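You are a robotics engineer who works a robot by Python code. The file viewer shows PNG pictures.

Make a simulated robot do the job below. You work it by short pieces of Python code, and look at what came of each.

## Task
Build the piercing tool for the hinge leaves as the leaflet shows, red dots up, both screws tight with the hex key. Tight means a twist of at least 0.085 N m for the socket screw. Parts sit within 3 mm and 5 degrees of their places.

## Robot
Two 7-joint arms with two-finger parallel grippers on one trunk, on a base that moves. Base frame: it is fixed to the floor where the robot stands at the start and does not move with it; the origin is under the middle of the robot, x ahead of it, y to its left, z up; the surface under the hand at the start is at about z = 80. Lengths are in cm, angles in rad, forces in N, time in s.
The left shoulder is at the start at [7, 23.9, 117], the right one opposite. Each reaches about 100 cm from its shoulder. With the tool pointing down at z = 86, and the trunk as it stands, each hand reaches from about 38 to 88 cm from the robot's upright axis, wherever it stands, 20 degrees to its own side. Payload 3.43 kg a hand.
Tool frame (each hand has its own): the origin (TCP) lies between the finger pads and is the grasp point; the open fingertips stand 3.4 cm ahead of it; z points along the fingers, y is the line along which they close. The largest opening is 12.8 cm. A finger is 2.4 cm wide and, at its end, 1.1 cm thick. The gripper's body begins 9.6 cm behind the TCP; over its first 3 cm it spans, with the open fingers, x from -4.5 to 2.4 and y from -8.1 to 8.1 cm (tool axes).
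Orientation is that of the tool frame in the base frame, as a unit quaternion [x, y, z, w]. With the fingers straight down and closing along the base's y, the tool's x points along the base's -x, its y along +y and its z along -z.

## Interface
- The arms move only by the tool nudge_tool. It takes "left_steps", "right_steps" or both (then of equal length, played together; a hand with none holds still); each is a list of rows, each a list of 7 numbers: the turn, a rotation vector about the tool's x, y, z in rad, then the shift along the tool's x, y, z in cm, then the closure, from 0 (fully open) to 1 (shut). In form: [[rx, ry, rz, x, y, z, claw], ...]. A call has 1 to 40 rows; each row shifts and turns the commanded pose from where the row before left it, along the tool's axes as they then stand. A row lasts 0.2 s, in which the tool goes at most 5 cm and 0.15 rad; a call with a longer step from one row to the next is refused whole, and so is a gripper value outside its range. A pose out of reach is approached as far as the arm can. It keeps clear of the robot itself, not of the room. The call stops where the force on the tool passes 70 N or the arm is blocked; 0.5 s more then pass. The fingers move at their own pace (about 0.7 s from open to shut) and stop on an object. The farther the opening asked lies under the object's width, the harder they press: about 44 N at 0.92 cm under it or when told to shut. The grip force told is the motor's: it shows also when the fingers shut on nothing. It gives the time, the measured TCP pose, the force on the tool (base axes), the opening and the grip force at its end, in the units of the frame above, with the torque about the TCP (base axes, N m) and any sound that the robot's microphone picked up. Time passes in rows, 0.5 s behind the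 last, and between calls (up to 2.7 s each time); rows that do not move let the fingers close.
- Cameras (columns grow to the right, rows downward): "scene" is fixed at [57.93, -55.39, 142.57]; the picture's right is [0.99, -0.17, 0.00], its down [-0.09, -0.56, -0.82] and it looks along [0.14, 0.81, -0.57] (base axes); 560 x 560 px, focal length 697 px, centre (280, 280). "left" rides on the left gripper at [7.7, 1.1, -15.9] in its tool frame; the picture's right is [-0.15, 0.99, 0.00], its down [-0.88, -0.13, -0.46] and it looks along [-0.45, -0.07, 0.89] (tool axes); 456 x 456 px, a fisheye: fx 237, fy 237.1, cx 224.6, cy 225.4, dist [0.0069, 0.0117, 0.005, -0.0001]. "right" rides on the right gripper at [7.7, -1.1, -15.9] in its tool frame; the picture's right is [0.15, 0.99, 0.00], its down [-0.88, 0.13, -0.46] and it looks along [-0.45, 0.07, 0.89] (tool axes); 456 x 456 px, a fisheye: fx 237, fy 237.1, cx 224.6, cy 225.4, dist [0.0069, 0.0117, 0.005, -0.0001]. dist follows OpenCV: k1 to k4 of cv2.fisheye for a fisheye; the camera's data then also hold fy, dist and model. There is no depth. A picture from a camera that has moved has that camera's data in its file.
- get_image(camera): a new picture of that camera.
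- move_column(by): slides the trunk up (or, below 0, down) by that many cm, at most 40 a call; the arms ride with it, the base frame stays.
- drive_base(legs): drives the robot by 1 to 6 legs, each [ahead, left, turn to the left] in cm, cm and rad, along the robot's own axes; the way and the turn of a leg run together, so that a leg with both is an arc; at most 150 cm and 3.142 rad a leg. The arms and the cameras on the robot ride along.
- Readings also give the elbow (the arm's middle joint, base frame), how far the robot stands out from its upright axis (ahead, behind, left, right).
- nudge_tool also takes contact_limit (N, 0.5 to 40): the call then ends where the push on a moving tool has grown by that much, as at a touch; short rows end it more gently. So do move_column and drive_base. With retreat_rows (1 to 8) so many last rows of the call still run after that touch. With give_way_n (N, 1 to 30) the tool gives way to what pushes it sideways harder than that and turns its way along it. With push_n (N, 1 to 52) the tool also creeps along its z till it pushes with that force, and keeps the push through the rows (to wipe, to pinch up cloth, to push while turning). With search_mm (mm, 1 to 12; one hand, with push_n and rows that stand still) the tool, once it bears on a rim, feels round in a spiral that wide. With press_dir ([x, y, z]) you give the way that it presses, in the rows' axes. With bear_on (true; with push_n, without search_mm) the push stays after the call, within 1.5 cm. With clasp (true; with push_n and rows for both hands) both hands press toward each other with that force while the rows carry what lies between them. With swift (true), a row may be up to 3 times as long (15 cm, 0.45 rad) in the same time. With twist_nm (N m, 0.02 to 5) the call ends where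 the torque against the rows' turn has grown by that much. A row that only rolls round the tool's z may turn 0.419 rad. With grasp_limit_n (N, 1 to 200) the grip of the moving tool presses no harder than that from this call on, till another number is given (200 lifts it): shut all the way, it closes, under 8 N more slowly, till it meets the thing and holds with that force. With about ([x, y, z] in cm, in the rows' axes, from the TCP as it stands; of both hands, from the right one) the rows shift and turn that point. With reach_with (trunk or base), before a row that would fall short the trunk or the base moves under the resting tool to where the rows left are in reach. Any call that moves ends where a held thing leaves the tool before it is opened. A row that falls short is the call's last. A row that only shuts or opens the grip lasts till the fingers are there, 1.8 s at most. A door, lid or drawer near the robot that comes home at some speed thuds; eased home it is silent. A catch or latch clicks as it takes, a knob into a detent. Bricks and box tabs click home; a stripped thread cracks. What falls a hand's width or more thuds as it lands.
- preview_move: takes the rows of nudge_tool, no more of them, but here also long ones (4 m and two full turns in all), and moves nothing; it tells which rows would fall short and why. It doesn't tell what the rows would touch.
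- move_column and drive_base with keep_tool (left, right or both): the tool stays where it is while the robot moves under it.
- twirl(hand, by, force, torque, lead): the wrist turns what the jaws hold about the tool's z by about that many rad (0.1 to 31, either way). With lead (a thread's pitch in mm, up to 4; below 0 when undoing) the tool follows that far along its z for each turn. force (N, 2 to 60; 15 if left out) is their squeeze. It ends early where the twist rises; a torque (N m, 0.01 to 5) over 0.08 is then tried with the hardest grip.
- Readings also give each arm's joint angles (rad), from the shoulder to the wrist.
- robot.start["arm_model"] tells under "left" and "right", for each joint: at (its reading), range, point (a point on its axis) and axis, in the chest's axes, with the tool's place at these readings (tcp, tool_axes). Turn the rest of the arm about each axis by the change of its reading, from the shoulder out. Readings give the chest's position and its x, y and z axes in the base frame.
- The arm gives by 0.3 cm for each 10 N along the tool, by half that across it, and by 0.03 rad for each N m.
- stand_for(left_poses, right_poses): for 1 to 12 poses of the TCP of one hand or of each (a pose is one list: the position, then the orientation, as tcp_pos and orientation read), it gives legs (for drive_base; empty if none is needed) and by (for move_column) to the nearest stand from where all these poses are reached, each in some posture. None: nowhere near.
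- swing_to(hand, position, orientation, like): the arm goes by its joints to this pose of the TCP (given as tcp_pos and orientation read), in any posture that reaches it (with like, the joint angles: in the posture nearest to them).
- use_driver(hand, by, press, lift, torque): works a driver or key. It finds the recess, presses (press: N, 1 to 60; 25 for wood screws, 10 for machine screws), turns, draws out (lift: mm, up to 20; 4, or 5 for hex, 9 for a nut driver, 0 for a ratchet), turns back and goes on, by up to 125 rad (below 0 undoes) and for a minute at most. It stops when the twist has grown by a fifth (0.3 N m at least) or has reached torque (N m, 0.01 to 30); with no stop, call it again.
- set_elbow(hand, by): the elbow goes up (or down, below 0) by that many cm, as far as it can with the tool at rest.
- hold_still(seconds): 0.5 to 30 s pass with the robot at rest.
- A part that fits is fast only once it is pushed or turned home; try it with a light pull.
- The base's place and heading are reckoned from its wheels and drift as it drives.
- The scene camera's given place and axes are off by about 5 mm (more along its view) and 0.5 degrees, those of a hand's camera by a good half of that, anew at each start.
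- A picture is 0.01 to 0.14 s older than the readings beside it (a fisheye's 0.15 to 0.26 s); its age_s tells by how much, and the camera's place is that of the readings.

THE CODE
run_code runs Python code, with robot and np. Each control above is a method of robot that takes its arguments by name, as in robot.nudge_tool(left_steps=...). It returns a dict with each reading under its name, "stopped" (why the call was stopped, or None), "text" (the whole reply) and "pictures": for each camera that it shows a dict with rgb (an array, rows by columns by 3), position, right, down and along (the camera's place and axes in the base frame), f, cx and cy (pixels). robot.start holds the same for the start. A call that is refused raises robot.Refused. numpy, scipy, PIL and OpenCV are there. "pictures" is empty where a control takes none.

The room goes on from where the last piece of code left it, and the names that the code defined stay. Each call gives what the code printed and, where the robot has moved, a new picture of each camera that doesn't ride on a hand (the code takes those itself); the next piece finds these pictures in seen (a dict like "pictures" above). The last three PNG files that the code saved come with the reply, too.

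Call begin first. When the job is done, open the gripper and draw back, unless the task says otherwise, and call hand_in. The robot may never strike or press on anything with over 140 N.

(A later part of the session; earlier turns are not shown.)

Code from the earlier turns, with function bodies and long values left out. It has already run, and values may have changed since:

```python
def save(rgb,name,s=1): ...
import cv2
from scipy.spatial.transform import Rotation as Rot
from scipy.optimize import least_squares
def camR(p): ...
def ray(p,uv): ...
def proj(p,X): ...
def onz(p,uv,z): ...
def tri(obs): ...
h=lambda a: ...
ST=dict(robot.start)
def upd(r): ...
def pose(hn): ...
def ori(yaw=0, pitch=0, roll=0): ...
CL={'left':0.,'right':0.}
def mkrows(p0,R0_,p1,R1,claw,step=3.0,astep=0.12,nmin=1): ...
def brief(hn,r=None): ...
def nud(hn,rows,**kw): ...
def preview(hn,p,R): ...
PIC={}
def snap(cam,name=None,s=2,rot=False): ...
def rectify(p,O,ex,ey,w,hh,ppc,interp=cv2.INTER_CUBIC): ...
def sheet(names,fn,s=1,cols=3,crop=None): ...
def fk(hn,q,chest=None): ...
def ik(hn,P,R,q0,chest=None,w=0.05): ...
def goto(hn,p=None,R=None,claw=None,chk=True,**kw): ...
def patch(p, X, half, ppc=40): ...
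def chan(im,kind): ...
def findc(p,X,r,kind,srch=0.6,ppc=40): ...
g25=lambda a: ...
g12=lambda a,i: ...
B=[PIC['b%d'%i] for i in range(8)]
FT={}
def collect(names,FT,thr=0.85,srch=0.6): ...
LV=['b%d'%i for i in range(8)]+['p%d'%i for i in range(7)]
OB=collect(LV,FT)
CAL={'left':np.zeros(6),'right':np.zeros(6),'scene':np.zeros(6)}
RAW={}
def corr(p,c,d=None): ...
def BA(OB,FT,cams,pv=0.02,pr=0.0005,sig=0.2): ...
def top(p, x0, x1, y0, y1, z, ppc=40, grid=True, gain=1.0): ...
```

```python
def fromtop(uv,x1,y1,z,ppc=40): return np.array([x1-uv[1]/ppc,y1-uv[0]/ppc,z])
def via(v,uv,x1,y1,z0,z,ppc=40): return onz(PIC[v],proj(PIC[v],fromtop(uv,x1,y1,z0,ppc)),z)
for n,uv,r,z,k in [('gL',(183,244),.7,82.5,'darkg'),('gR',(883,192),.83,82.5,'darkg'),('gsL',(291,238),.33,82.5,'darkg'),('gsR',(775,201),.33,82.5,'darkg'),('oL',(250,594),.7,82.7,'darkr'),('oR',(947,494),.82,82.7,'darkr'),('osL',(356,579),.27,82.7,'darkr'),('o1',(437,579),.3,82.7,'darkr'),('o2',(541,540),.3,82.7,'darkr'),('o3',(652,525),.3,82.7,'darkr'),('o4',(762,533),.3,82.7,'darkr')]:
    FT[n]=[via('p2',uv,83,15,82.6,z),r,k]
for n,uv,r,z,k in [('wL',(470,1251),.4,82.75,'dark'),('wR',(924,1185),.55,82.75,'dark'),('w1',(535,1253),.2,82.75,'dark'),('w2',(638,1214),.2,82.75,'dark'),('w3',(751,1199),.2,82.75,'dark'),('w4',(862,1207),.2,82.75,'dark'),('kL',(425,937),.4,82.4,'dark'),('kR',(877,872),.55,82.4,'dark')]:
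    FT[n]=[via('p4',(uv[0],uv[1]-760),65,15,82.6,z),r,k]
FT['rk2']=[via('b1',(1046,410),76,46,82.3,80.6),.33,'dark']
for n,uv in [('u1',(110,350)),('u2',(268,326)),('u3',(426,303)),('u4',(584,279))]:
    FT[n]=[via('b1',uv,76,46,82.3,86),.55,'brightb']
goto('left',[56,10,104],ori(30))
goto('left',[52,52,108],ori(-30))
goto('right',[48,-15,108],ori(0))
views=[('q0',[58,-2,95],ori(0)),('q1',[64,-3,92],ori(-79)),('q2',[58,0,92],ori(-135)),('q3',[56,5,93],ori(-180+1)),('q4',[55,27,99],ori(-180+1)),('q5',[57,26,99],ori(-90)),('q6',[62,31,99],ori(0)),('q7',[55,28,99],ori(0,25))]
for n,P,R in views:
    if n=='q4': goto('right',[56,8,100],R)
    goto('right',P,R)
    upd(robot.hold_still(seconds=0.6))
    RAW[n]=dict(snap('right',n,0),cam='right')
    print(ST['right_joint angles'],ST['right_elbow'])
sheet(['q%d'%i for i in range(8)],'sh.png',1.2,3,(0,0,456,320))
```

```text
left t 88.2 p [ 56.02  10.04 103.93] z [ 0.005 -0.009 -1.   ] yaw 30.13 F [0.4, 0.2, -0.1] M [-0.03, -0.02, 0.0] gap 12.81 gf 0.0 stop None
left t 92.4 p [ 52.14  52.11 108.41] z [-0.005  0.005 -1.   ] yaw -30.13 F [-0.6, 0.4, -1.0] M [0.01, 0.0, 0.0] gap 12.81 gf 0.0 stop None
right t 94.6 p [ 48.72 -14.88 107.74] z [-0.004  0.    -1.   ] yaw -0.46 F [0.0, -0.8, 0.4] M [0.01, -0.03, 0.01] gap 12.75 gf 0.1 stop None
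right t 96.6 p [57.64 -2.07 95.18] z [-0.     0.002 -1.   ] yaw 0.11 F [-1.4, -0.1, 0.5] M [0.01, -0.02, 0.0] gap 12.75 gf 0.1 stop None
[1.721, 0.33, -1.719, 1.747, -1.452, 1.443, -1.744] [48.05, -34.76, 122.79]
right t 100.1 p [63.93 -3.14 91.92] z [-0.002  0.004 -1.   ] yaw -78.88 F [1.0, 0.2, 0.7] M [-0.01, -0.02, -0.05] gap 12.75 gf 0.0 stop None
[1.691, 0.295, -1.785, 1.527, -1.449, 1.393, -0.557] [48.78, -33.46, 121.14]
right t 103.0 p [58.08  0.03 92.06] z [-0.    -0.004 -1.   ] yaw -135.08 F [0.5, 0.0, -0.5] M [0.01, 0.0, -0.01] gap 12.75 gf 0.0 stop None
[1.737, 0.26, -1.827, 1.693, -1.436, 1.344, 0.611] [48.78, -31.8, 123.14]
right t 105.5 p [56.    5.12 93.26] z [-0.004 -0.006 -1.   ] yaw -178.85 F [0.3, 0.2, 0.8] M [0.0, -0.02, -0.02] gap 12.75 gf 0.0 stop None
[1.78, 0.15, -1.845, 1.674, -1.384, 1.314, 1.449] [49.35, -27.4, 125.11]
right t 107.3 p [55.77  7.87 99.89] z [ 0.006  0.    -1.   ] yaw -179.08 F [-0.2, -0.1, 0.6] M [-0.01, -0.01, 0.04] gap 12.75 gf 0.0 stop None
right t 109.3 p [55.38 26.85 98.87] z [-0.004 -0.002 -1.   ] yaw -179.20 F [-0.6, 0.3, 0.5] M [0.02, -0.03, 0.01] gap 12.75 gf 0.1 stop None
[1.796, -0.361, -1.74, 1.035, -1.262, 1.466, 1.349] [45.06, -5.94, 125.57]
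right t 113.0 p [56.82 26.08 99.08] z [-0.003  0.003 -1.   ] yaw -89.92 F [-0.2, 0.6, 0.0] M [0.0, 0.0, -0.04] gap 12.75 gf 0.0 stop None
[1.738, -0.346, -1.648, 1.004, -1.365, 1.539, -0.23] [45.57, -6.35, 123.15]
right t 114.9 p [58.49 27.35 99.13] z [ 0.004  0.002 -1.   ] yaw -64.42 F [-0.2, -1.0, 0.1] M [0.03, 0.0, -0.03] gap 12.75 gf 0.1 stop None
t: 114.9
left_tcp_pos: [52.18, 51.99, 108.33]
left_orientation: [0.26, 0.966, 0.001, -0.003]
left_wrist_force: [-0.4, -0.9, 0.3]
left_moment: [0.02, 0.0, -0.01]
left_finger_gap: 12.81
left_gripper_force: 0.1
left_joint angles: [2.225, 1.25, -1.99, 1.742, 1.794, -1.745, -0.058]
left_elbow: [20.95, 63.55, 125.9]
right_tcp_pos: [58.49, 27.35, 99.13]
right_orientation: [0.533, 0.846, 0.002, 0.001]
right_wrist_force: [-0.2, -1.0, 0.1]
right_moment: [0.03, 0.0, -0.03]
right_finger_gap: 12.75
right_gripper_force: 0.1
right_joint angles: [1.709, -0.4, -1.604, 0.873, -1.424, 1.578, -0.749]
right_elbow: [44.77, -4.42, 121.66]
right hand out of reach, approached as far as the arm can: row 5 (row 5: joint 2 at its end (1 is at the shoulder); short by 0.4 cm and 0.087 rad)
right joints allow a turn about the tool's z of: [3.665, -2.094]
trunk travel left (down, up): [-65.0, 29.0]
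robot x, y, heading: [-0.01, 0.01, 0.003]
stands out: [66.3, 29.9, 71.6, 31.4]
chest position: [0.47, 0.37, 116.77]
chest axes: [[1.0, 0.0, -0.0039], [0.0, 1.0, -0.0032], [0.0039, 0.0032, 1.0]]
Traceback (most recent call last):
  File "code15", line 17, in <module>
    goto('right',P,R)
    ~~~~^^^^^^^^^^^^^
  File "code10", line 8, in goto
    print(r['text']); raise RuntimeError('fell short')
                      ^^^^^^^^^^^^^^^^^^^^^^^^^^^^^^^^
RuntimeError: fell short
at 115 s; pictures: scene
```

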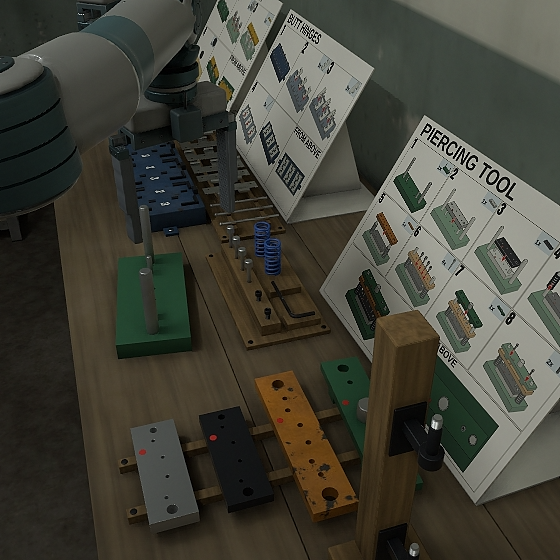

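```python
views=[('q6',[54,20,99],ori(-90,-35)),('q7',[52,12,92],ori(-90,-50))]
for n,P,R in views:
    goto('right',P,R)
    upd(robot.hold_still(seconds=0.6))
    RAW[n]=dict(snap('right',n,0),cam='right')
    print(ST['right_joint angles'],ST['right_elbow'])
goto('right',[50,0,104],ori(-90,-20))
goto('right',[42,-36,110],ori(-90,0))
upd(robot.hold_still(seconds=0.6))
RAW['s0']=dict(snap('scene','s0',0),cam='scene')
RV=['q%d'%i for i in range(8)]
OB=collect(LV+RV,FT,0.85,0.7)+collect(['s0'],FT,0.8,0.8)
print(len(OB))
BA(OB,FT,['left','right','scene'],pv=0.05,pr=0.0015);
sheet(RV,'sh.png',1.2,3,(0,0,456,320))
```

```text
right t 116.8 p [53.78 20.   98.87] z [-0.004  0.578 -0.816] yaw -89.85 F [0.3, -1.3, 0.7] M [0.01, 0.04, 0.0] gap 12.75 gf 0.0 stop None
[1.527, 0.155, -1.471, 1.717, -1.588, 1.051, -0.021] [49.81, -27.39, 115.02]
right t 119.0 p [52.1  11.91 92.21] z [ 0.001  0.763 -0.647] yaw -89.85 F [0.6, -0.7, 0.1] M [0.0, -0.02, -0.01] gap 12.75 gf 0.0 stop None
[1.295, 0.45, -1.473, 1.955, -1.721, 0.775, -0.127] [45.82, -40.01, 106.28]
right t 121.3 p [ 50.06  -0.11 103.81] z [ 0.005  0.347 -0.938] yaw -90.36 F [-0.3, -0.5, -0.5] M [-0.01, 0.01, -0.03] gap 12.75 gf 0.1 stop None
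right t 124.5 p [ 42.46 -36.09 110.29] z [-0.     0.006 -1.   ] yaw -89.92 F [0.0, -0.2, 1.4] M [0.0, -0.01, 0.03] gap 12.75 gf 0.1 stop None
389
left [-0.243  0.156  0.379] [0.016 0.14  0.199] sd [0.026 0.048 0.081] [0.048 0.051 0.061]
right [ 0.335 -0.253  0.338] [-0.243  0.129  0.091] sd [0.031 0.049 0.082] [0.062 0.057 0.066]
scene [-0.514  0.218  0.773] [0.319 0.187 0.033] sd [0.158 0.152 0.142] [0.086 0.092 0.108]
DL [52.816 36.455 85.197] 11
DR [52.85  25.057 85.232] 10
PL [52.806 39.543 92.15 ] 6
PR [52.884 21.96  92.171] 9
gL [76.817 10.239 82.259] 8
gR [78.186 -7.296 82.309] 6
gsL [77.034  7.549 82.279] 8
gsR [77.983 -4.606 82.319] 7
h1 [52.603 34.894 82.338] 12
h2 [53.215 32.193 82.323] 11
h3 [53.223 29.389 82.325] 13
h4 [52.639 26.68  82.329] 12
kL [60.605  4.304 82.22 ] 14
kR [62.275 -6.993 82.281] 10
o1 [68.458  3.848 82.459] 12
o2 [69.458  1.254 82.471] 11
o3 [69.865 -1.502 82.493] 10
o4 [69.674 -4.28  82.471] 10
oL [68.051  8.474 82.422] 15
oR [70.631 -8.892 82.474] 10
osL [68.483  5.871 82.464] 13
r1 [51.439  0.005 82.664] 12
r2 [59.353  1.181 82.269] 12
r3 [67.275  2.378 82.492] 12
r4 [75.615  4.128 82.295] 10
rk1 [62.635 42.569 80.62 ] 11
rk2 [66.075 19.395 80.641] 14
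u1 [65.915 41.823 86.036] 6
u2 [66.427 38.339 86.069] 9
u3 [66.949 34.88  86.066] 8
u4 [67.477 31.407 86.031] 9
w1 [52.625  1.498 82.614] 11
w2 [53.61  -1.092 82.604] 11
w3 [54.028 -3.86  82.629] 12
w4 [53.83  -6.618 82.631] 10
wL [52.68   3.119 82.589] 14
wR [54.352 -8.152 82.608] 10
b0 13 rms 0.09 [-0.03  -0.026 -0.053] [-0.018  0.023  0.103]
b1 16 rms 0.07 [-0.014  0.05  -0.055] [ 0.024  0.041 -0.009]
b2 11 rms 0.06 [ 0.024 -0.039 -0.014] [-0.031 -0.057 -0.048]
b3 13 rms 0.09 [0.017 0.034 0.021] [ 0.039 -0.073 -0.06 ]
b4 12 rms 0.07 [-0.024 -0.019  0.122] [ 0.01   0.024 -0.048]
b5 13 rms 0.11 [-0.01  -0.019  0.042] [-0.034  0.028  0.113]
b6 17 rms 0.08 [-0.005 -0.056  0.002] [-0.055  0.006  0.005]
b7 5 rms 0.05 [ 0.001  0.098 -0.016] [0.105 0.013 0.023]
p0 19 rms 0.08 [ 0.09  -0.013 -0.031] [-0.046 -0.017  0.037]
p1 24 rms 0.10 [-0.02   0.124 -0.037] [ 0.018  0.039 -0.039]
p2 22 rms 0.07 [-0.029 -0.13   0.001] [-0.084 -0.002  0.048]
p3 20 rms 0.07 [0.049 0.052 0.041] [ 0.027 -0.033 -0.047]
p4 21 rms 0.08 [-0.012 -0.055  0.044] [-0.07   0.001  0.01 ]
p5 15 rms 0.09 [ 0.011 -0.064 -0.092] [-0.094  0.034  0.055]
p6 18 rms 0.09 [ 0.059 -0.005  0.04 ] [-0.021 -0.11  -0.076]
q0 20 rms 0.17 [-0.004  0.011  0.015] [0.05  0.017 0.036]
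q1 21 rms 0.08 [ 0.006 -0.005 -0.048] [-0.01   0.006 -0.08 ]
q2 25 rms 0.07 [-0.061  0.002  0.019] [0.088 0.052 0.051]
q3 21 rms 0.10 [-0.05   0.002 -0.044] [ 0.016  0.067 -0.042]
q4 21 rms 0.12 [ 0.028 -0.007  0.072] [-0.002 -0.004  0.036]
q5 14 rms 0.12 [-0.008  0.032  0.052] [ 0.043 -0.046 -0.044]
q6 11 rms 0.08 [ 0.042  0.101 -0.022] [-0.001 -0.061  0.011]
q7 4 rms 0.06 [-0.01  -0.001 -0.013] [-0.021  0.018 -0.   ]
s0 13 rms 0.07 [0. 0. 0.] [0. 0. 0.]
at 125 s; pictures: scene, sh.png
```

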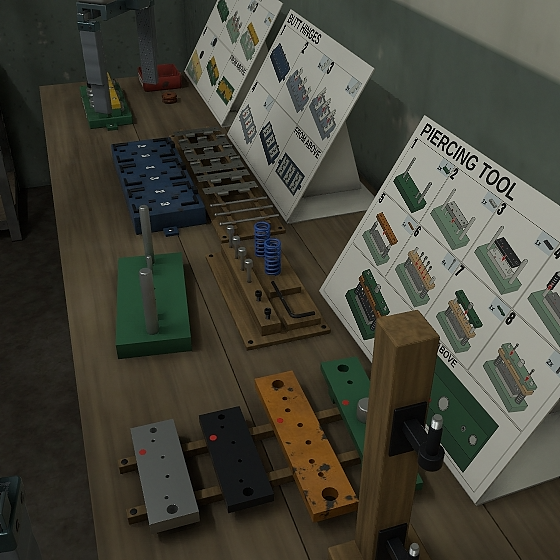

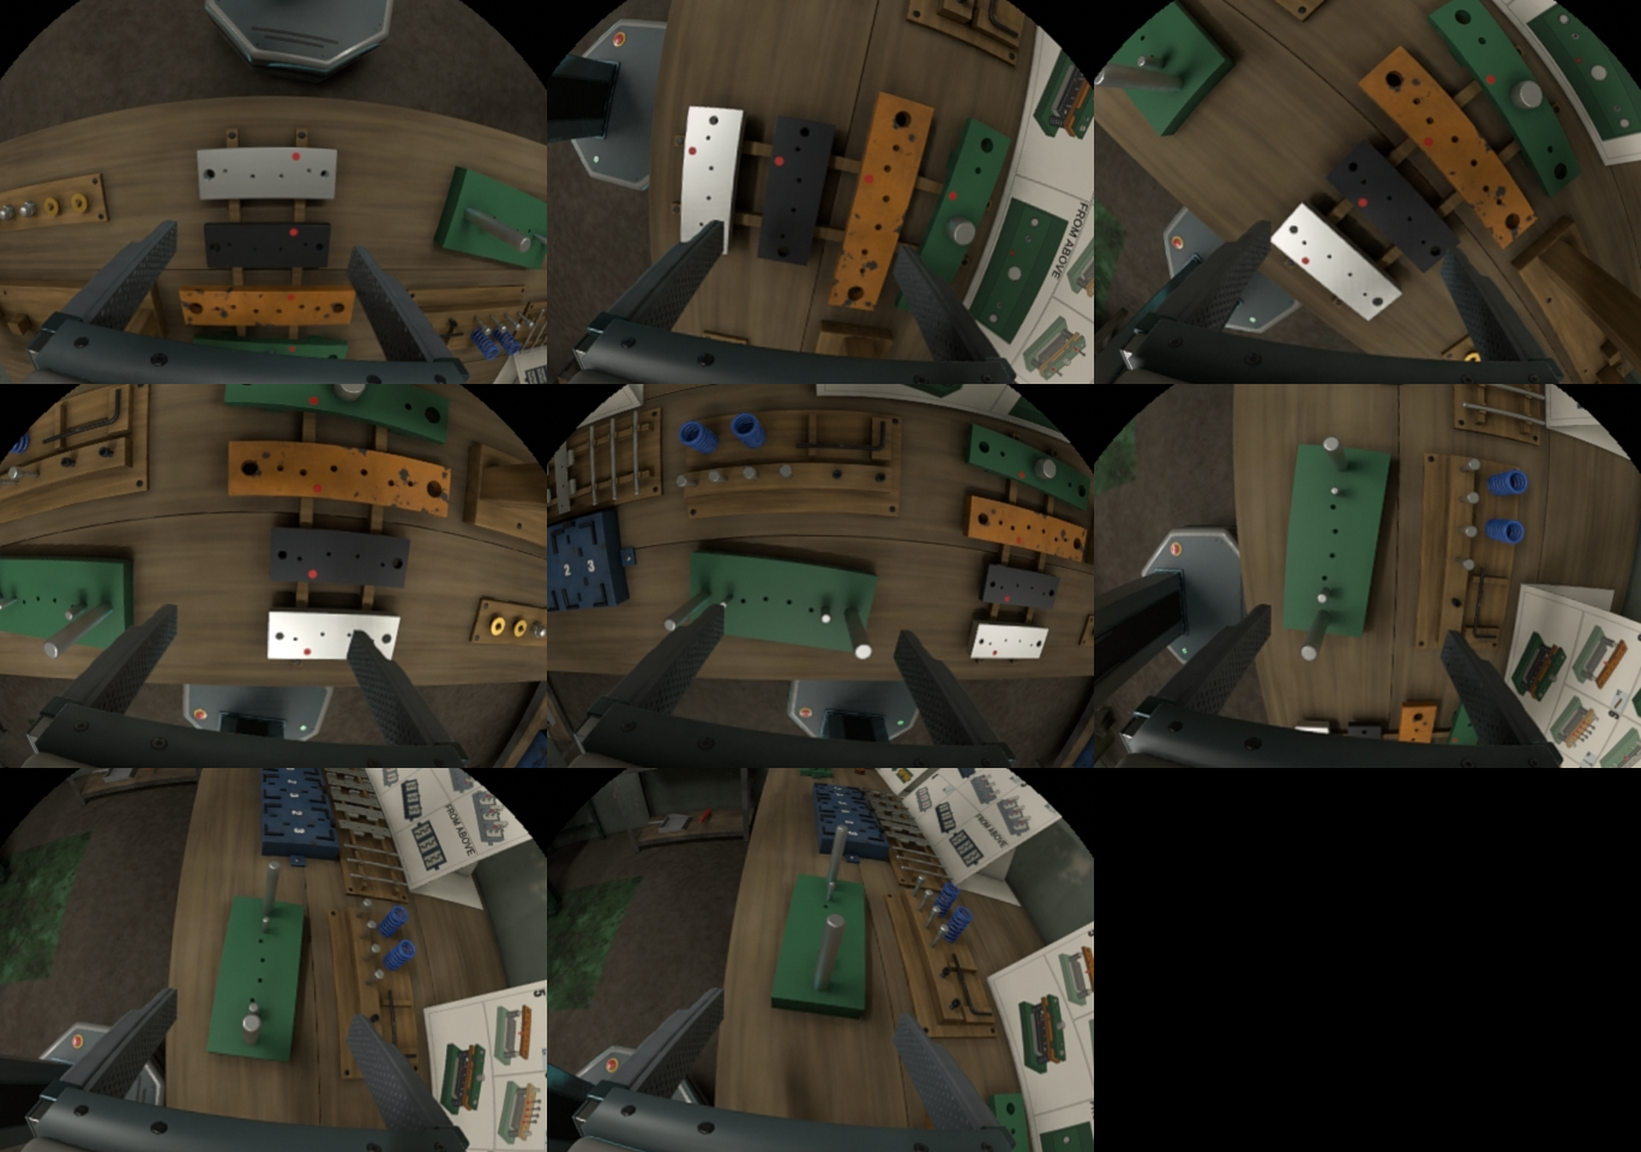

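```python
NOM={}
for hn,vs in [('left',LV),('right',RV)]:
    ps=[RAW[v]['tcp'][1].inv().apply(np.array(RAW[v]['position'])-RAW[v]['tcp'][0]) for v in vs]
    rs=Rot.concatenate([RAW[v]['tcp'][1].inv()*Rot.from_matrix(camR(RAW[v])) for v in vs]).mean()
    NOM[hn]=(np.mean(ps,0),rs); print(hn,np.mean(ps,0),np.std(ps,0))
def cam_in_tool(hn):
    p,R=NOM[hn]; c=CAL[hn]; return p+R.apply(c[:3]),R*Rot.from_rotvec(c[3:])
def tool_of(q,hn):
    p,R=cam_in_tool(hn); Rt=Rot.from_matrix(camR(q))*R.inv(); return np.array(q['position'])-Rt.apply(p),Rt
def yawof(R):
    y=R.apply([0,1,0]); return np.degrees(np.arctan2(-y[0],y[1]))
STATIC=['rk1','rk2','h1','h2','h3','h4','PL','PR','DL','DR','gL','gR','gsL','gsR','r4','o1','o2','o3','o4','oL','oR','osL','r3','kL','kR','r2','u1','u2','u3','u4','w1','w2','w3','w4','wL','wR','r1']
def look(hn,name='tmp',feats=None,q=False,thr=0.87,wait=0.5):
    if wait: upd(robot.hold_still(seconds=wait))
    raw=snap(hn); p=corr(raw,CAL[hn]); PIC[name]=p
    if hn=='scene': return p
    ob=collect([name],{n:FT[n] for n in (STATIC if feats is None else feats)},thr,0.35)
    d=np.zeros(6); rms=0
    if len(ob)>=2:
        X=np.array([FT[o[1]][0] for o in ob]); U=np.array([o[2] for o in ob])
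        f=lambda d: np.r_[((proj(corr(p,np.zeros(6),d),X)-U)/0.12).ravel(),d[:3]/0.06,d[3:]/0.0015]
        s=least_squares(f,d,loss='soft_l1',x_scale=[1,1,1,.03,.03,.03]); d=s.x; rms=np.sqrt(np.mean(s.fun[:-6]**2))*.12
        p=corr(p,np.zeros(6),d)
    p['true']=tool_of(p,hn); p['ob']=ob; PIC[name]=p
    if not q: print(name,'n',len(ob),'rms %.2f'%rms,'read',raw['tcp'][0],'true',p['true'][0],'z',p['true'][1].apply([0,0,1]),'yaw %.2f'%yawof(p['true'][1]))
    return p
def fine(hn,P,R,n=3,tol=0.04,atol=0.003,**kw):
    for i in range(n):
        p0,R0_=pose(hn)
        if np.linalg.norm(p0-P)<tol and (R0_.inv()*R).magnitude()<atol: break
        goto(hn,P,R,q=True,**kw)
    brief(hn)
def cl(gap): return float(np.clip(1-gap/12.81,0,1))
def frame(a,b):
    A,B_=FT[a][0],FT[b][0]; d=A-B_; return (A+B_)/2,np.degrees(np.arctan2(-d[0],d[1]))
cw,yw=frame('wL','wR'); print(cw,yw,frame('PL','PR'),frame('DL','DR'),frame('h1','h4'))
goto('left',[54,20,104],ori(-60))
goto('left',[54,0,100],ori(yw-90),claw=cl(7))
P=np.array([cw[0],cw[1],88.]);R=ori(yw-90)
goto('left',P,R); look('left')
for i in range(3):
    goto('left',P,R); look('left')
for i in range(4):
    nud('left',[[0,0,0,0.05,0,0,CL['left']]]); look('left')
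save(PIC['tmp']['rgb'],'a.png',2)
```

```text
left [  7.737   1.18  -15.994] [0.093 0.095 0.069]
right [  7.697  -1.093 -15.904] [0.074 0.033 0.094]
[53.516 -2.516 82.599] 8.436831492562288 (array([52.845, 30.751, 92.16 ]), np.float64(0.2517779501801892)) (array([52.833, 30.756, 85.215]), np.float64(0.1720123866592407)) (array([52.621, 30.787, 82.334]), np.float64(0.2491118778043766))
left t 128.4 p [ 54.18  20.21 104.  ] z [ 0.005  0.001 -1.   ] yaw -59.90 F [1.1, 0.1, 0.3] M [0.0, 0.0, 0.01] gap 12.81 gf 0.0 stop None
left t 130.4 p [54.07 -0.06 99.68] z [-0.002  0.004 -1.   ] yaw -81.24 F [0.7, -0.5, -0.4] M [0.0, 0.0, -0.02] gap 6.98 gf 0.0 stop None
left t 131.8 p [53.37 -2.78 88.04] z [-0.003  0.003 -1.   ] yaw -81.72 F [-1.5, -0.1, 0.3] M [-0.03, 0.0, 0.0] gap 6.98 gf 0.1 stop None
tmp n 22 rms 0.10 read [53.37 -2.77 88.03] true [53.369 -2.754 88.023] z [-0.002  0.001 -1.   ] yaw -81.79
left t 132.9 p [53.68 -2.53 88.2 ] z [-0.004  0.001 -1.   ] yaw -81.72 F [-0.4, 1.0, -0.2] M [-0.01, -0.03, -0.02] gap 6.98 gf 0.0 stop None
tmp n 22 rms 0.10 read [53.69 -2.53 88.19] true [53.6   -2.554 88.04 ] z [-0.003  0.002 -1.   ] yaw -81.78
left t 133.9 p [53.41 -2.64 87.8 ] z [ 0.005 -0.007 -1.   ] yaw -81.65 F [-0.4, 0.5, -0.1] M [0.0, -0.03, -0.01] gap 6.98 gf 0.0 stop None
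tmp n 22 rms 0.10 read [53.4  -2.65 87.78] true [53.379 -2.564 87.832] z [ 0.004 -0.007 -1.   ] yaw -81.76
left t 135.1 p [53.39 -2.36 88.04] z [ 0.002 -0.007 -1.   ] yaw -81.24 F [0.9, -0.6, -0.5] M [-0.02, -0.02, 0.01] gap 6.98 gf 0.0 stop None
tmp n 22 rms 0.09 read [53.4  -2.36 88.06] true [53.44  -2.433 88.028] z [ 0.003 -0.007 -1.   ] yaw -81.25
tmp n 22 rms 0.12 read [53.51 -2.19 88.08] true [53.372 -2.294 88.039] z [ 0.003 -0.006 -1.   ] yaw -81.26
tmp n 21 rms 0.11 read [53.49 -2.17 87.94] true [53.403 -2.16  87.931] z [ 0.004 -0.007 -1.   ] yaw -81.26
tmp n 21 rms 0.11 read [53.5  -2.   87.93] true [53.434 -2.027 87.946] z [ 0.004 -0.007 -1.   ] yaw -81.27
tmp n 21 rms 0.11 read [53.5  -2.01 87.93] true [53.433 -2.032 87.944] z [ 0.004 -0.007 -1.   ] yaw -81.27
at 140 s; pictures: scene, a.png
```

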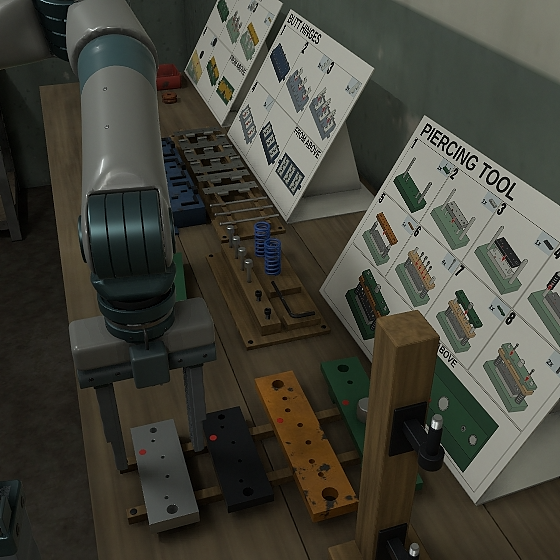

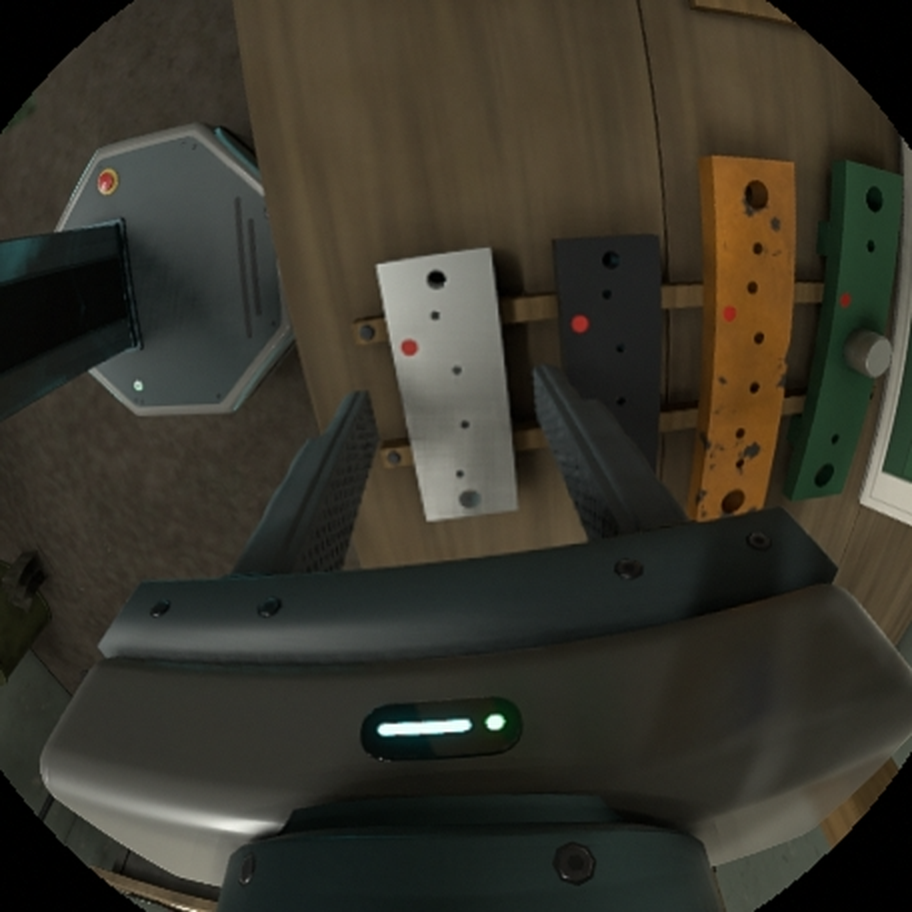

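```python
NOM['left']=(np.array([7.71,1.12,-15.93]),NOM['left'][1]);NOM['right']=(np.array([7.71,-1.12,-15.93]),NOM['right'][1])
def tst(d,n=1):
    nud('left',[[0,0,0,*d,CL['left']]]+[[0,0,0,0,0,0,CL['left']]]*(n-1)); p=look('left',q=True)
    print(d,'read',pose('left')[0],'true',p['true'][0],p['true'][1].apply([0,0,1])[:2],'%.2f'%yawof(p['true'][1]),np.array(ST['left_joint angles']),ST['chest position'])
for d in [(0,0,0)]*2+[(-.05,0,0)]*6+[(0,.05,0)]*5+[(0,0,-.05)]*4+[(0,0,-.5),(0,0,.5),(0,-.3,0),(0,0,0)]: tst(d)
```

```text
(0, 0, 0) read [53.5  -2.01 87.92] true [53.486 -1.996 88.008] [ 0.004 -0.007] -81.27 [ 1.742  0.209 -1.939  1.808  1.658 -1.204  0.134] [0.51, -0.16, 117.23]
(0, 0, 0) read [53.5  -2.01 87.92] true [53.487 -1.995 88.011] [ 0.003 -0.007] -81.27 [ 1.744  0.209 -1.939  1.808  1.658 -1.204  0.134] [0.51, -0.16, 117.23]
(-0.05, 0, 0) read [53.5  -2.01 87.92] true [53.488 -1.997 88.008] [ 0.004 -0.007] -81.27 [ 1.742  0.209 -1.939  1.808  1.658 -1.204  0.134] [0.51, -0.16, 117.23]
(-0.05, 0, 0) read [53.37 -2.18 87.86] true [53.496 -2.069 88.036] [ 0.003 -0.007] -81.26 [ 1.742  0.208 -1.939  1.806  1.658 -1.204  0.134] [0.51, -0.16, 117.23]
(-0.05, 0, 0) read [53.41 -2.15 87.85] true [53.482 -2.147 87.927] [ 0.004 -0.006] -81.25 [ 1.74   0.206 -1.939  1.805  1.656 -1.203  0.136] [0.51, -0.16, 117.23]
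(-0.05, 0, 0) read [53.4  -2.15 87.85] true [53.48  -2.148 87.926] [ 0.004 -0.006] -81.26 [ 1.74   0.206 -1.939  1.805  1.656 -1.203  0.136] [0.51, -0.16, 117.23]
(-0.05, 0, 0) read [53.54 -2.28 87.92] true [53.584 -2.283 87.954] [ 0.003 -0.006] -81.26 [ 1.74   0.202 -1.937  1.799  1.658 -1.204  0.133] [0.51, -0.16, 117.23]
(-0.05, 0, 0) read [53.46 -2.32 87.96] true [53.482 -2.336 88.071] [ 0.003 -0.007] -81.26 [ 1.742  0.202 -1.937  1.803  1.66  -1.206  0.136] [0.51, -0.16, 117.23]
(0, 0.05, 0) read [53.46 -2.32 87.96] true [53.483 -2.335 88.068] [ 0.003 -0.007] -81.27 [ 1.742  0.201 -1.937  1.803  1.66  -1.206  0.136] [0.51, -0.16, 117.23]
(0, 0.05, 0) read [53.74 -2.27 87.98] true [53.606 -2.316 88.012] [ 0.002 -0.006] -81.27 [ 1.74   0.202 -1.937  1.798  1.658 -1.206  0.133] [0.51, -0.16, 117.23]
(0, 0.05, 0) read [53.74 -2.25 88.01] true [53.624 -2.287 88.015] [ 0.003 -0.006] -81.27 [ 1.74   0.202 -1.937  1.799  1.66  -1.206  0.133] [0.51, -0.16, 117.23]
(0, 0.05, 0) read [53.77 -2.31 87.99] true [53.736 -2.278 88.023] [ 0.003 -0.006] -81.27 [ 1.74   0.202 -1.936  1.796  1.66  -1.206  0.127] [0.51, -0.16, 117.23]
(0, 0.05, 0) read [53.77 -2.31 87.99] true [53.736 -2.276 88.025] [ 0.003 -0.006] -81.26 [ 1.74   0.202 -1.936  1.796  1.66  -1.206  0.129] [0.51, -0.16, 117.23]
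(0, 0, -0.05) read [53.77 -2.31 87.99] true [53.735 -2.277 88.024] [ 0.003 -0.006] -81.26 [ 1.74   0.202 -1.936  1.796  1.66  -1.206  0.129] [0.51, -0.16, 117.23]
(0, 0, -0.05) read [53.78 -2.22 88.13] true [53.752 -2.259 88.13 ] [ 0.003 -0.006] -81.26 [ 1.742  0.204 -1.936  1.796  1.662 -1.208  0.127] [0.51, -0.16, 117.23]
(0, 0, -0.05) read [53.78 -2.28 88.14] true [53.67  -2.198 88.248] [ 0.003 -0.007] -81.28 [ 1.744  0.206 -1.934  1.799  1.663 -1.21   0.129] [0.51, -0.16, 117.23]
(0, 0, -0.05) read [53.78 -2.28 88.14] true [53.672 -2.201 88.248] [ 0.003 -0.007] -81.28 [ 1.744  0.206 -1.934  1.799  1.663 -1.21   0.129] [0.51, -0.16, 117.23]
(0, 0, -0.5) read [53.75 -2.3  88.68] true [53.769 -2.301 88.697] [ 0.002 -0.006] -81.28 [ 1.749  0.204 -1.929  1.796  1.67  -1.215  0.126] [0.51, -0.16, 117.23]
(0, 0, 0.5) read [53.75 -2.35 88.13] true [53.796 -2.247 88.232] [ 0.003 -0.006] -81.27 [ 1.742  0.204 -1.932  1.794  1.663 -1.211  0.126] [0.51, -0.16, 117.23]
(0, -0.3, 0) read [53.62 -2.42 88.3 ] true [53.541 -2.383 88.257] [ 0.002 -0.007] -81.27 [ 1.742  0.202 -1.93   1.801  1.662 -1.211  0.134] [0.51, -0.16, 117.23]
(0, 0, 0) read [53.62 -2.42 88.3 ] true [53.539 -2.382 88.257] [ 0.002 -0.007] -81.28 [ 1.742  0.202 -1.93   1.799  1.662 -1.211  0.134] [0.51, -0.16, 117.23]
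at 159 s; pictures: scene
```

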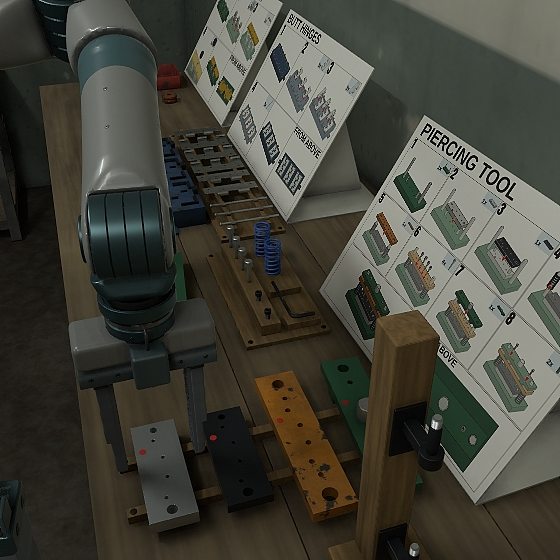

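```python
def rel(hn,dp=(0,0,0),drot=(0,0,0),claw=None,step=1.5,astep=0.1,extra=0,Rn=None,**kw):
    # shift dp and turn drot, both in base axes
    R=pose(hn)[1] if Rn is None else Rn; c=CL[hn] if claw is None else claw
    rows=mkrows(np.zeros(3),R,np.array(dp,float),Rot.from_rotvec(drot)*R,c,step,astep)
    return nud(hn,rows+[[0,0,0,0,0,0,c]]*extra,**kw)
def servo(hn,P,R,tol=0.06,atol=0.005,n=8,ztol=0.15,name='tmp',**kw):
    P=np.array(P,float)
    for i in range(n+1):
        p=look(hn,name,q=True,**kw); t,Rt=p['true']; e=P-t; a=(R*Rt.inv()).as_rotvec()
        oka=np.linalg.norm(a)<atol; okp=np.linalg.norm(e[:2])<tol and abs(e[2])<ztol
        if (oka and okp) or i==n: break
        g=1.0 if np.linalg.norm(e)>0.25 else 0.7; ga=1.0 if np.linalg.norm(a)>0.02 else 0.6
        rel(hn,e*g,(0,0,0) if oka else a*ga)
    print('servo',i,'n',len(p['ob']),'true',t,'err',e,'aerr',a)
    return p
def grip(hn,claw,**kw):
    r=nud(hn,[[0,0,0,0,0,0,claw]]*3,**kw); brief(hn); return r
R=ori(yw-90)
servo('left',[cw[0],cw[1],87],R)
rel('left',[0,0,-2.3],step=0.6,contact_limit=6); brief('left')
servo('left',[cw[0],cw[1],84.68],R,atol=0.007,ztol=0.08)
save(PIC['tmp']['rgb'],'a.png',2)
```

```text
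servo 7 n 21 true [53.498 -2.512 87.072] err [ 0.018 -0.005 -0.072] aerr [ 0.002 -0.002  0.004]
left t 167.6 p [53.42 -2.65 84.73] z [-0.004  0.001 -1.   ] yaw -81.89 F [-0.3, 0.0, 0.0] M [-0.02, -0.02, 0.02] gap 6.98 gf 0.0 stop None
servo 1 n 19 true [53.557 -2.519 84.742] err [-0.041  0.003 -0.062] aerr [ 0.003 -0.001  0.003]
at 169 s; pictures: scene, a.png
```

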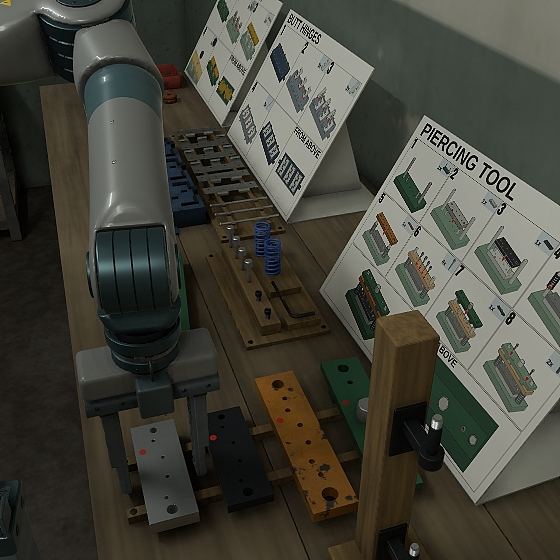

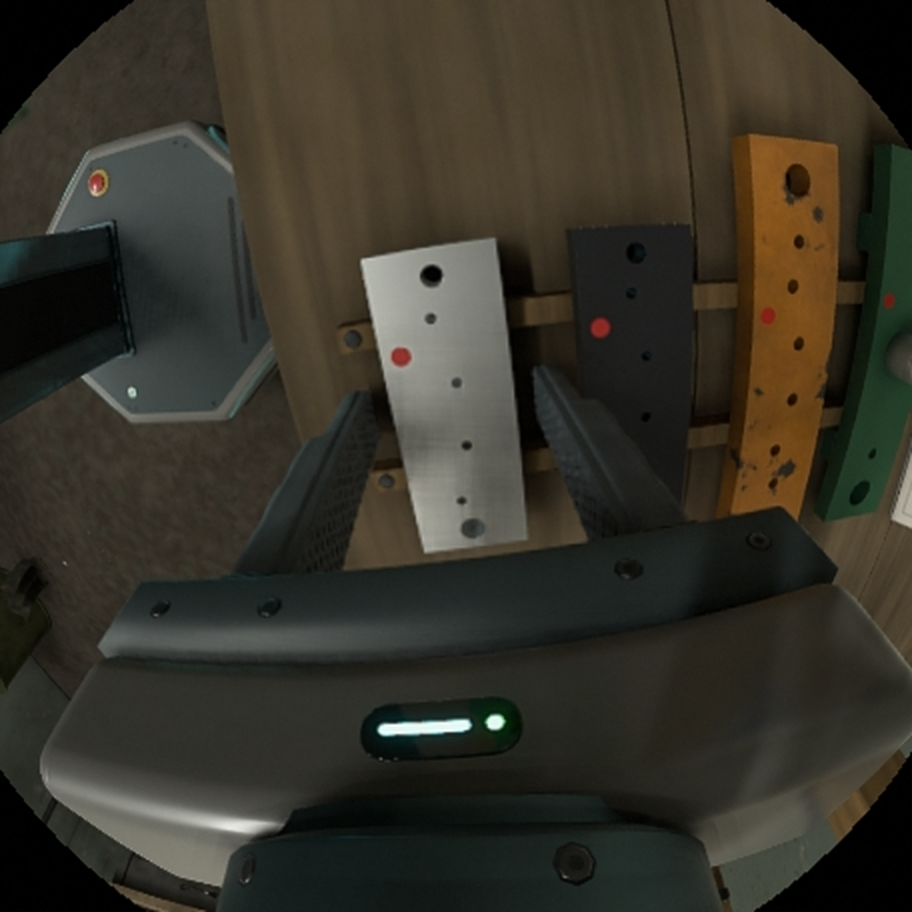

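```python
import copy
FT0=copy.deepcopy(FT)
HELD={}
def take(hn,names,c,yaw,name='tmp'):
    # part frame: origin c, axes = base axes turned by yaw
    Rp=Rot.from_euler('z',yaw,degrees=True); t,Rt=PIC[name]['true']
    HELD[hn]=dict(loc={n:Rp.inv().apply(FT[n][0]-c) for n in names},p=Rt.inv().apply(c-t),R=Rt.inv()*Rp)
    for n in names:
        if n in STATIC: STATIC.remove(n)
def partpose(hn,name='tmp'):
    t,Rt=PIC[name]['true']; H=HELD[hn]; return t+Rt.apply(H['p']),Rt*H['R']
def inhand(hn,name='tmp',upd_=True,thr=0.85):
    H=HELD[hn]; c,Rp=partpose(hn,name); p=PIC[name]
    ob=collect([name],{n:[c+Rp.apply(l),FT[n][1],FT[n][2]] for n,l in H['loc'].items()},thr,0.4)
    Lc=np.array([H['loc'][o[1]] for o in ob]); U=np.array([o[2] for o in ob])
    f=lambda d: np.r_[((proj(p,c+d[:3]+(Rot.from_rotvec(d[3:])*Rp).apply(Lc))-U)/0.12).ravel(),d[:3]/np.array([.2,.2,.1]),d[3:]/np.array([.01,.005,.02])]
    s=least_squares(f,np.zeros(6),loss='soft_l1',x_scale=[1,1,1,.1,.1,.1]); d=s.x
    c2=c+d[:3];R2=Rot.from_rotvec(d[3:])*Rp; t,Rt=p['true']
    print('inhand n',[o[1] for o in ob],'rms %.2f'%(np.sqrt(np.mean(s.fun[:-6]**2))*.12),'shift',d[:3],np.degrees(d[3:]),'in tool',Rt.inv().apply(c2-t),'part',c2,np.degrees(R2.as_rotvec()))
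    if upd_: H['p']=Rt.inv().apply(c2-t);H['R']=Rt.inv()*R2
    return c2,R2
def toolfor(hn,c,yaw):
    H=HELD[hn]; Rt=Rot.from_euler('z',yaw,degrees=True)*H['R'].inv(); return np.array(c,float)-Rt.apply(H['p']),Rt
WF=['wL','wR','w1','w2','w3','w4','r1']
take('left',WF,cw,yw)
grip('left',cl(5.2)); grip('left',1.0)
look('left'); inhand('left')
rel('left',[0,0,1.5],step=0.5); brief('left')
rel('left',[0,0,4],step=1); 
look('left'); inhand('left'); brief('left')
save(PIC['tmp']['rgb'],'a.png',2)
```

```text
left t 170.1 p [53.47 -2.49 84.73] z [-0.004  0.001 -1.   ] yaw -81.89 F [0.5, -0.3, -0.5] M [0.02, -0.03, 0.01] gap 5.21 gf 0.2 stop None
left t 171.1 p [53.49 -2.47 84.73] z [-0.004  0.001 -1.   ] yaw -81.81 F [-0.1, -0.7, -0.9] M [0.24, -0.11, 0.03] gap 4.98 gf 43.8 stop None
tmp n 12 rms 0.09 read [53.54 -2.48 84.75] true [53.603 -2.459 84.767] z [-0.003 -0.002 -1.   ] yaw -81.74
inhand n ['wL', 'wR', 'w1', 'w2', 'w3', 'w4', 'r1'] rms 0.08 shift [-0.029  0.004  0.037] [ 0.015 -0.011 -0.311] in tool [ 0.022 -0.064  2.107] part [53.53  -2.451 82.66 ] [0.041 0.089 8.144]
left t 172.7 p [53.63 -2.44 86.13] z [-0.007  0.001 -1.   ] yaw -81.56 F [-0.4, -0.8, -8.2] M [-0.02, 0.01, 0.0] gap 4.98 gf 43.8 stop None
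tmp n 15 rms 0.11 read [53.52 -2.47 90.14] true [53.553 -2.436 90.148] z [-0.004  0.    -1.   ] yaw -81.67
inhand n ['wL', 'wR', 'w1', 'w2', 'w3', 'w4', 'r1'] rms 0.07 shift [-0.004 -0.015 -0.025] [-0.128 -0.046  0.004] in tool [ 0.008 -0.07   2.132] part [53.475 -2.438 88.017] [0.048 0.06  8.216]
left t 174.6 p [53.52 -2.47 90.14] z [-0.007  0.001 -1.   ] yaw -81.56 F [-0.2, -0.2, -8.4] M [0.01, 0.0, -0.08] gap 4.98 gf 43.8 stop None
at 175 s; pictures: scene, a.png
```

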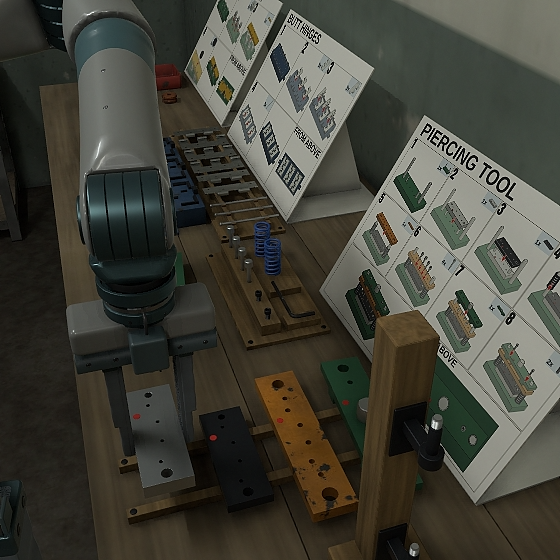

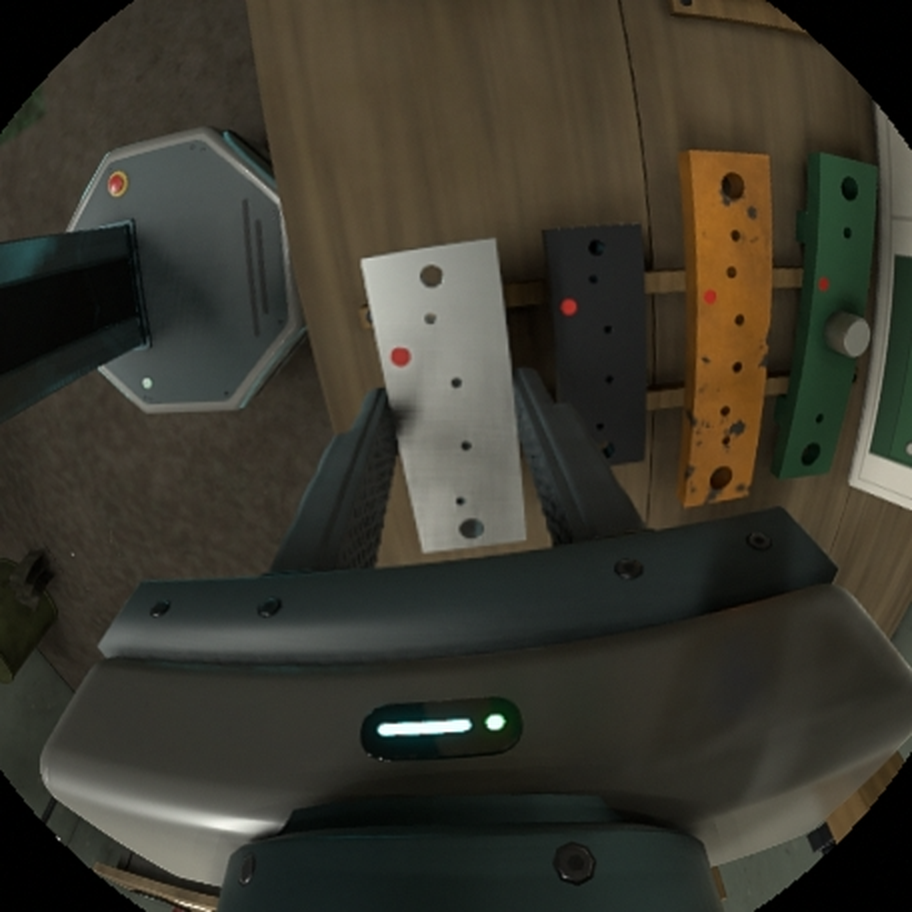

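```python
cb=np.array([52.838,30.753,82.33]); yb=0.23
P,R=toolfor('left',[cb[0],cb[1],96],yb)
rel('left',[0,0,P[2]-90.14],step=1.5)
goto('left',P,R,step=2)
servo('left',P,R,tol=0.15,atol=0.006); inhand('left')
P,R=toolfor('left',[cb[0],cb[1],85.2+1.6+1.0],yb)
rel('left',P-PIC['tmp']['true'][0],step=0.8,contact_limit=5); brief('left')
p=servo('left',P,R,atol=0.004); inhand('left'); print([o[1] for o in p['ob']])
save(PIC['tmp']['rgb'],'a.png',2)
```

```text
left t 181.4 p [52.93 30.95 98.27] z [ 0.    -0.003 -1.   ] yaw -89.68 F [-0.2, 0.0, -8.2] M [-0.01, 0.05, 0.01] gap 4.98 gf 44.1 stop None
servo 1 n 6 true [52.871 30.733 98.185] err [ 0.042  0.013 -0.053] aerr [0.004 0.004 0.002]
inhand n ['wL', 'wR', 'w1', 'w2', 'w3', 'w4', 'r1'] rms 0.08 shift [ 0.003 -0.027 -0.066] [-0.298 -0.056  0.065] in tool [-0.02  -0.067  2.197] part [52.808 30.704 95.987] [-0.517 -0.288  0.201]
left t 186.9 p [52.7  30.53 90.03] z [ 0.    -0.003 -1.   ] yaw -89.84 F [1.1, 0.2, -8.8] M [0.0, 0.03, 0.02] gap 4.98 gf 44.1 stop None
servo 4 n 8 true [52.86  30.787 90.042] err [ 0.052 -0.025 -0.045] aerr [ 0.001 -0.     0.   ]
inhand n ['wL', 'wR', 'w1', 'w2', 'w3', 'w4', 'r1'] rms 0.12 shift [0.008 0.018 0.032] [-0.033 -0.039 -0.009] in tool [-0.002 -0.059  2.166] part [52.793 30.793 87.877] [-0.094 -0.026  0.212]
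['rk1', 'rk2', 'h4', 'PL', 'u1', 'u2', 'u3', 'u4']
at 191 s; pictures: scene, a.png
```

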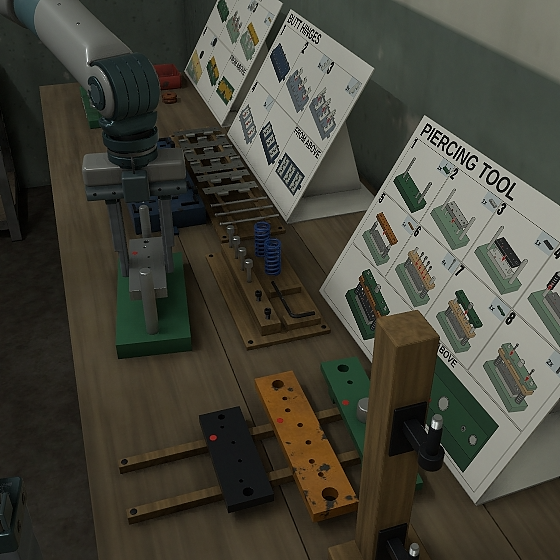

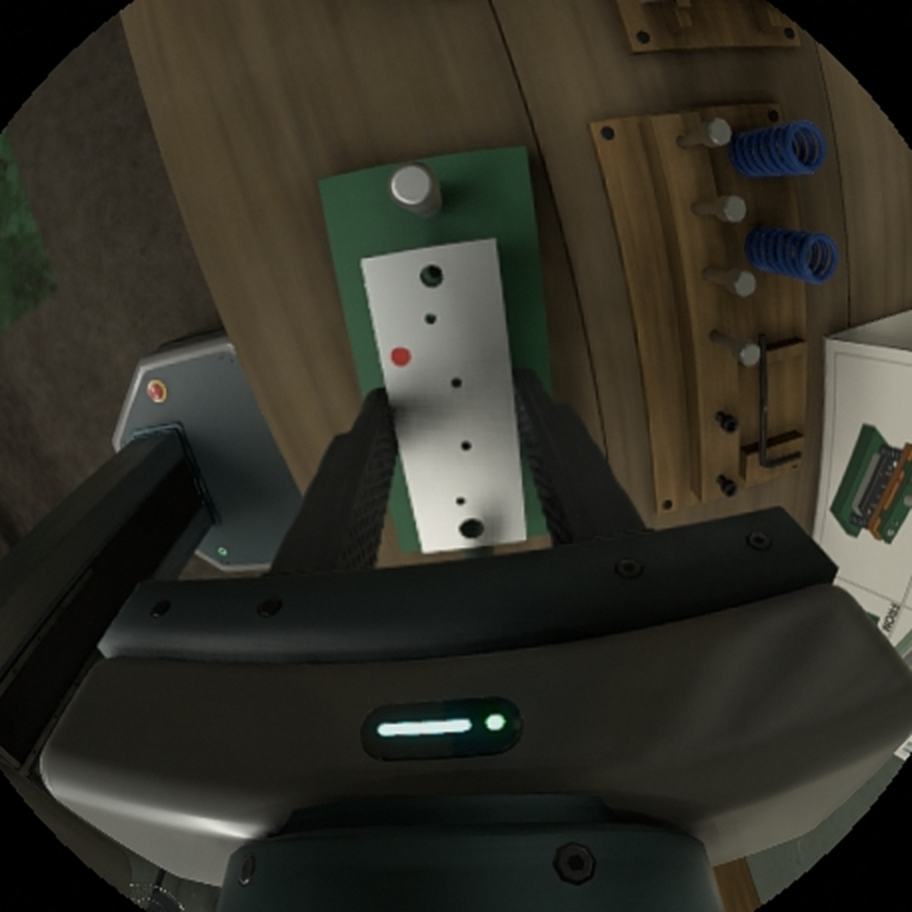

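```python
p=PIC['tmp']
for n,uv in [('rk3',(774,116)),('rk5',(643,37)),('rk6',(790,34))]:
    FT[n]=[onz(p,h(uv),80.62),.33,'dark']
FT['rk4']=[FT['rk2'][0]+FT['rk3'][0]-FT['rk1'][0],.33,'dark']
OB=collect(LV+RV,FT,0.87,0.5)+collect(['s0'],FT,0.8,0.4)
import io,contextlib
with contextlib.redirect_stdout(io.StringIO()) as o_: BA(OB,FT,['left','right','scene'],pv=0.05,pr=0.0015)
print('\n'.join(l for l in o_.getvalue().split('\n') if l[:2] in('le','ri','sc','rk','PL','PR','DL','DR')))
for n in ['h1','h2','h3','h4','DL','DR']: STATIC.remove(n)
STATIC+=['rk3','rk4','rk5','rk6']
cb[:2]=((frame('PL','PR')[0]+frame('DL','DR')[0])/2)[:2]; print(cb)
P,R=toolfor('left',[cb[0],cb[1],85.2+1.6+0.4],yb)
p=servo('left',P,R,atol=0.004,tol=0.04); inhand('left')
for i in range(4):
    r=rel('left',[0,0,-0.4],step=0.2,contact_limit=4,extra=2); brief('left')
    look('left',q=True); print(partpose('left')[0])
    if r['stopped'] or ST['left_wrist_force'][2]>-5: break
save(PIC['tmp']['rgb'],'a.png',2)
```

```text
left [-0.24   0.158  0.378] [0.018 0.143 0.184] sd [0.026 0.048 0.081] [0.048 0.05  0.06 ]
right [ 0.328 -0.25   0.336] [-0.236  0.147  0.077] sd [0.029 0.048 0.082] [0.06  0.053 0.065]
scene [-0.52   0.241  0.765] [0.333 0.19  0.016] sd [0.118 0.117 0.125] [0.059 0.072 0.08 ]
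DL [52.816 36.458 85.199] 11
DR [52.852 25.058 85.232] 10
PL [52.807 39.543 92.158] 6
PR [52.887 21.964 92.177] 9
rk1 [62.633 42.572 80.625] 11
rk2 [66.075 19.401 80.639] 15
rk4 [76.74  20.985 80.718] 9
rk5 [65.439 48.16  80.639] 8
rk6 [75.344 49.681 80.618] 4
[52.841 30.756 82.33 ]
servo 5 n 9 true [52.917 30.74  89.383] err [-0.008  0.005 -0.018] aerr [0.002 0.002 0.002]
inhand n ['wL', 'wR', 'w1', 'w2', 'w3', 'w4', 'r1'] rms 0.12 shift [0.003 0.002 0.007] [ 0.033 -0.033  0.011] in tool [ 0.    -0.056  2.158] part [52.857 30.748 87.225] [-0.07  -0.16   0.121]
left t 197.7 p [52.88 30.71 89.05] z [-0.003  0.003 -1.   ] yaw -89.68 F [0.5, -0.3, -6.9] M [0.04, -0.01, 0.01] gap 4.98 gf 44.2 stop None
[52.891 30.719 86.784]
left t 199.2 p [52.95 30.85 88.89] z [-0.006  0.003 -1.   ] yaw -89.84 F [-1.9, 0.4, -5.7] M [0.02, 0.04, -0.03] gap 4.98 gf 44.5 stop None
[52.932 30.768 86.591]
left t 200.8 p [53.   30.7  88.36] z [-0.004  0.007 -1.   ] yaw -89.67 F [-0.2, 1.2, -8.1] M [0.01, 0.02, 0.04] gap 4.98 gf 43.8 stop None
[52.908 30.772 86.078]
left t 202.2 p [52.97 30.62 87.95] z [-0.006  0.006 -1.   ] yaw -89.67 F [-0.7, 0.0, -8.0] M [0.04, -0.03, 0.03] gap 4.98 gf 43.9 stop None
[52.908 30.808 85.614]
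at 203 s; pictures: scene, a.png
```

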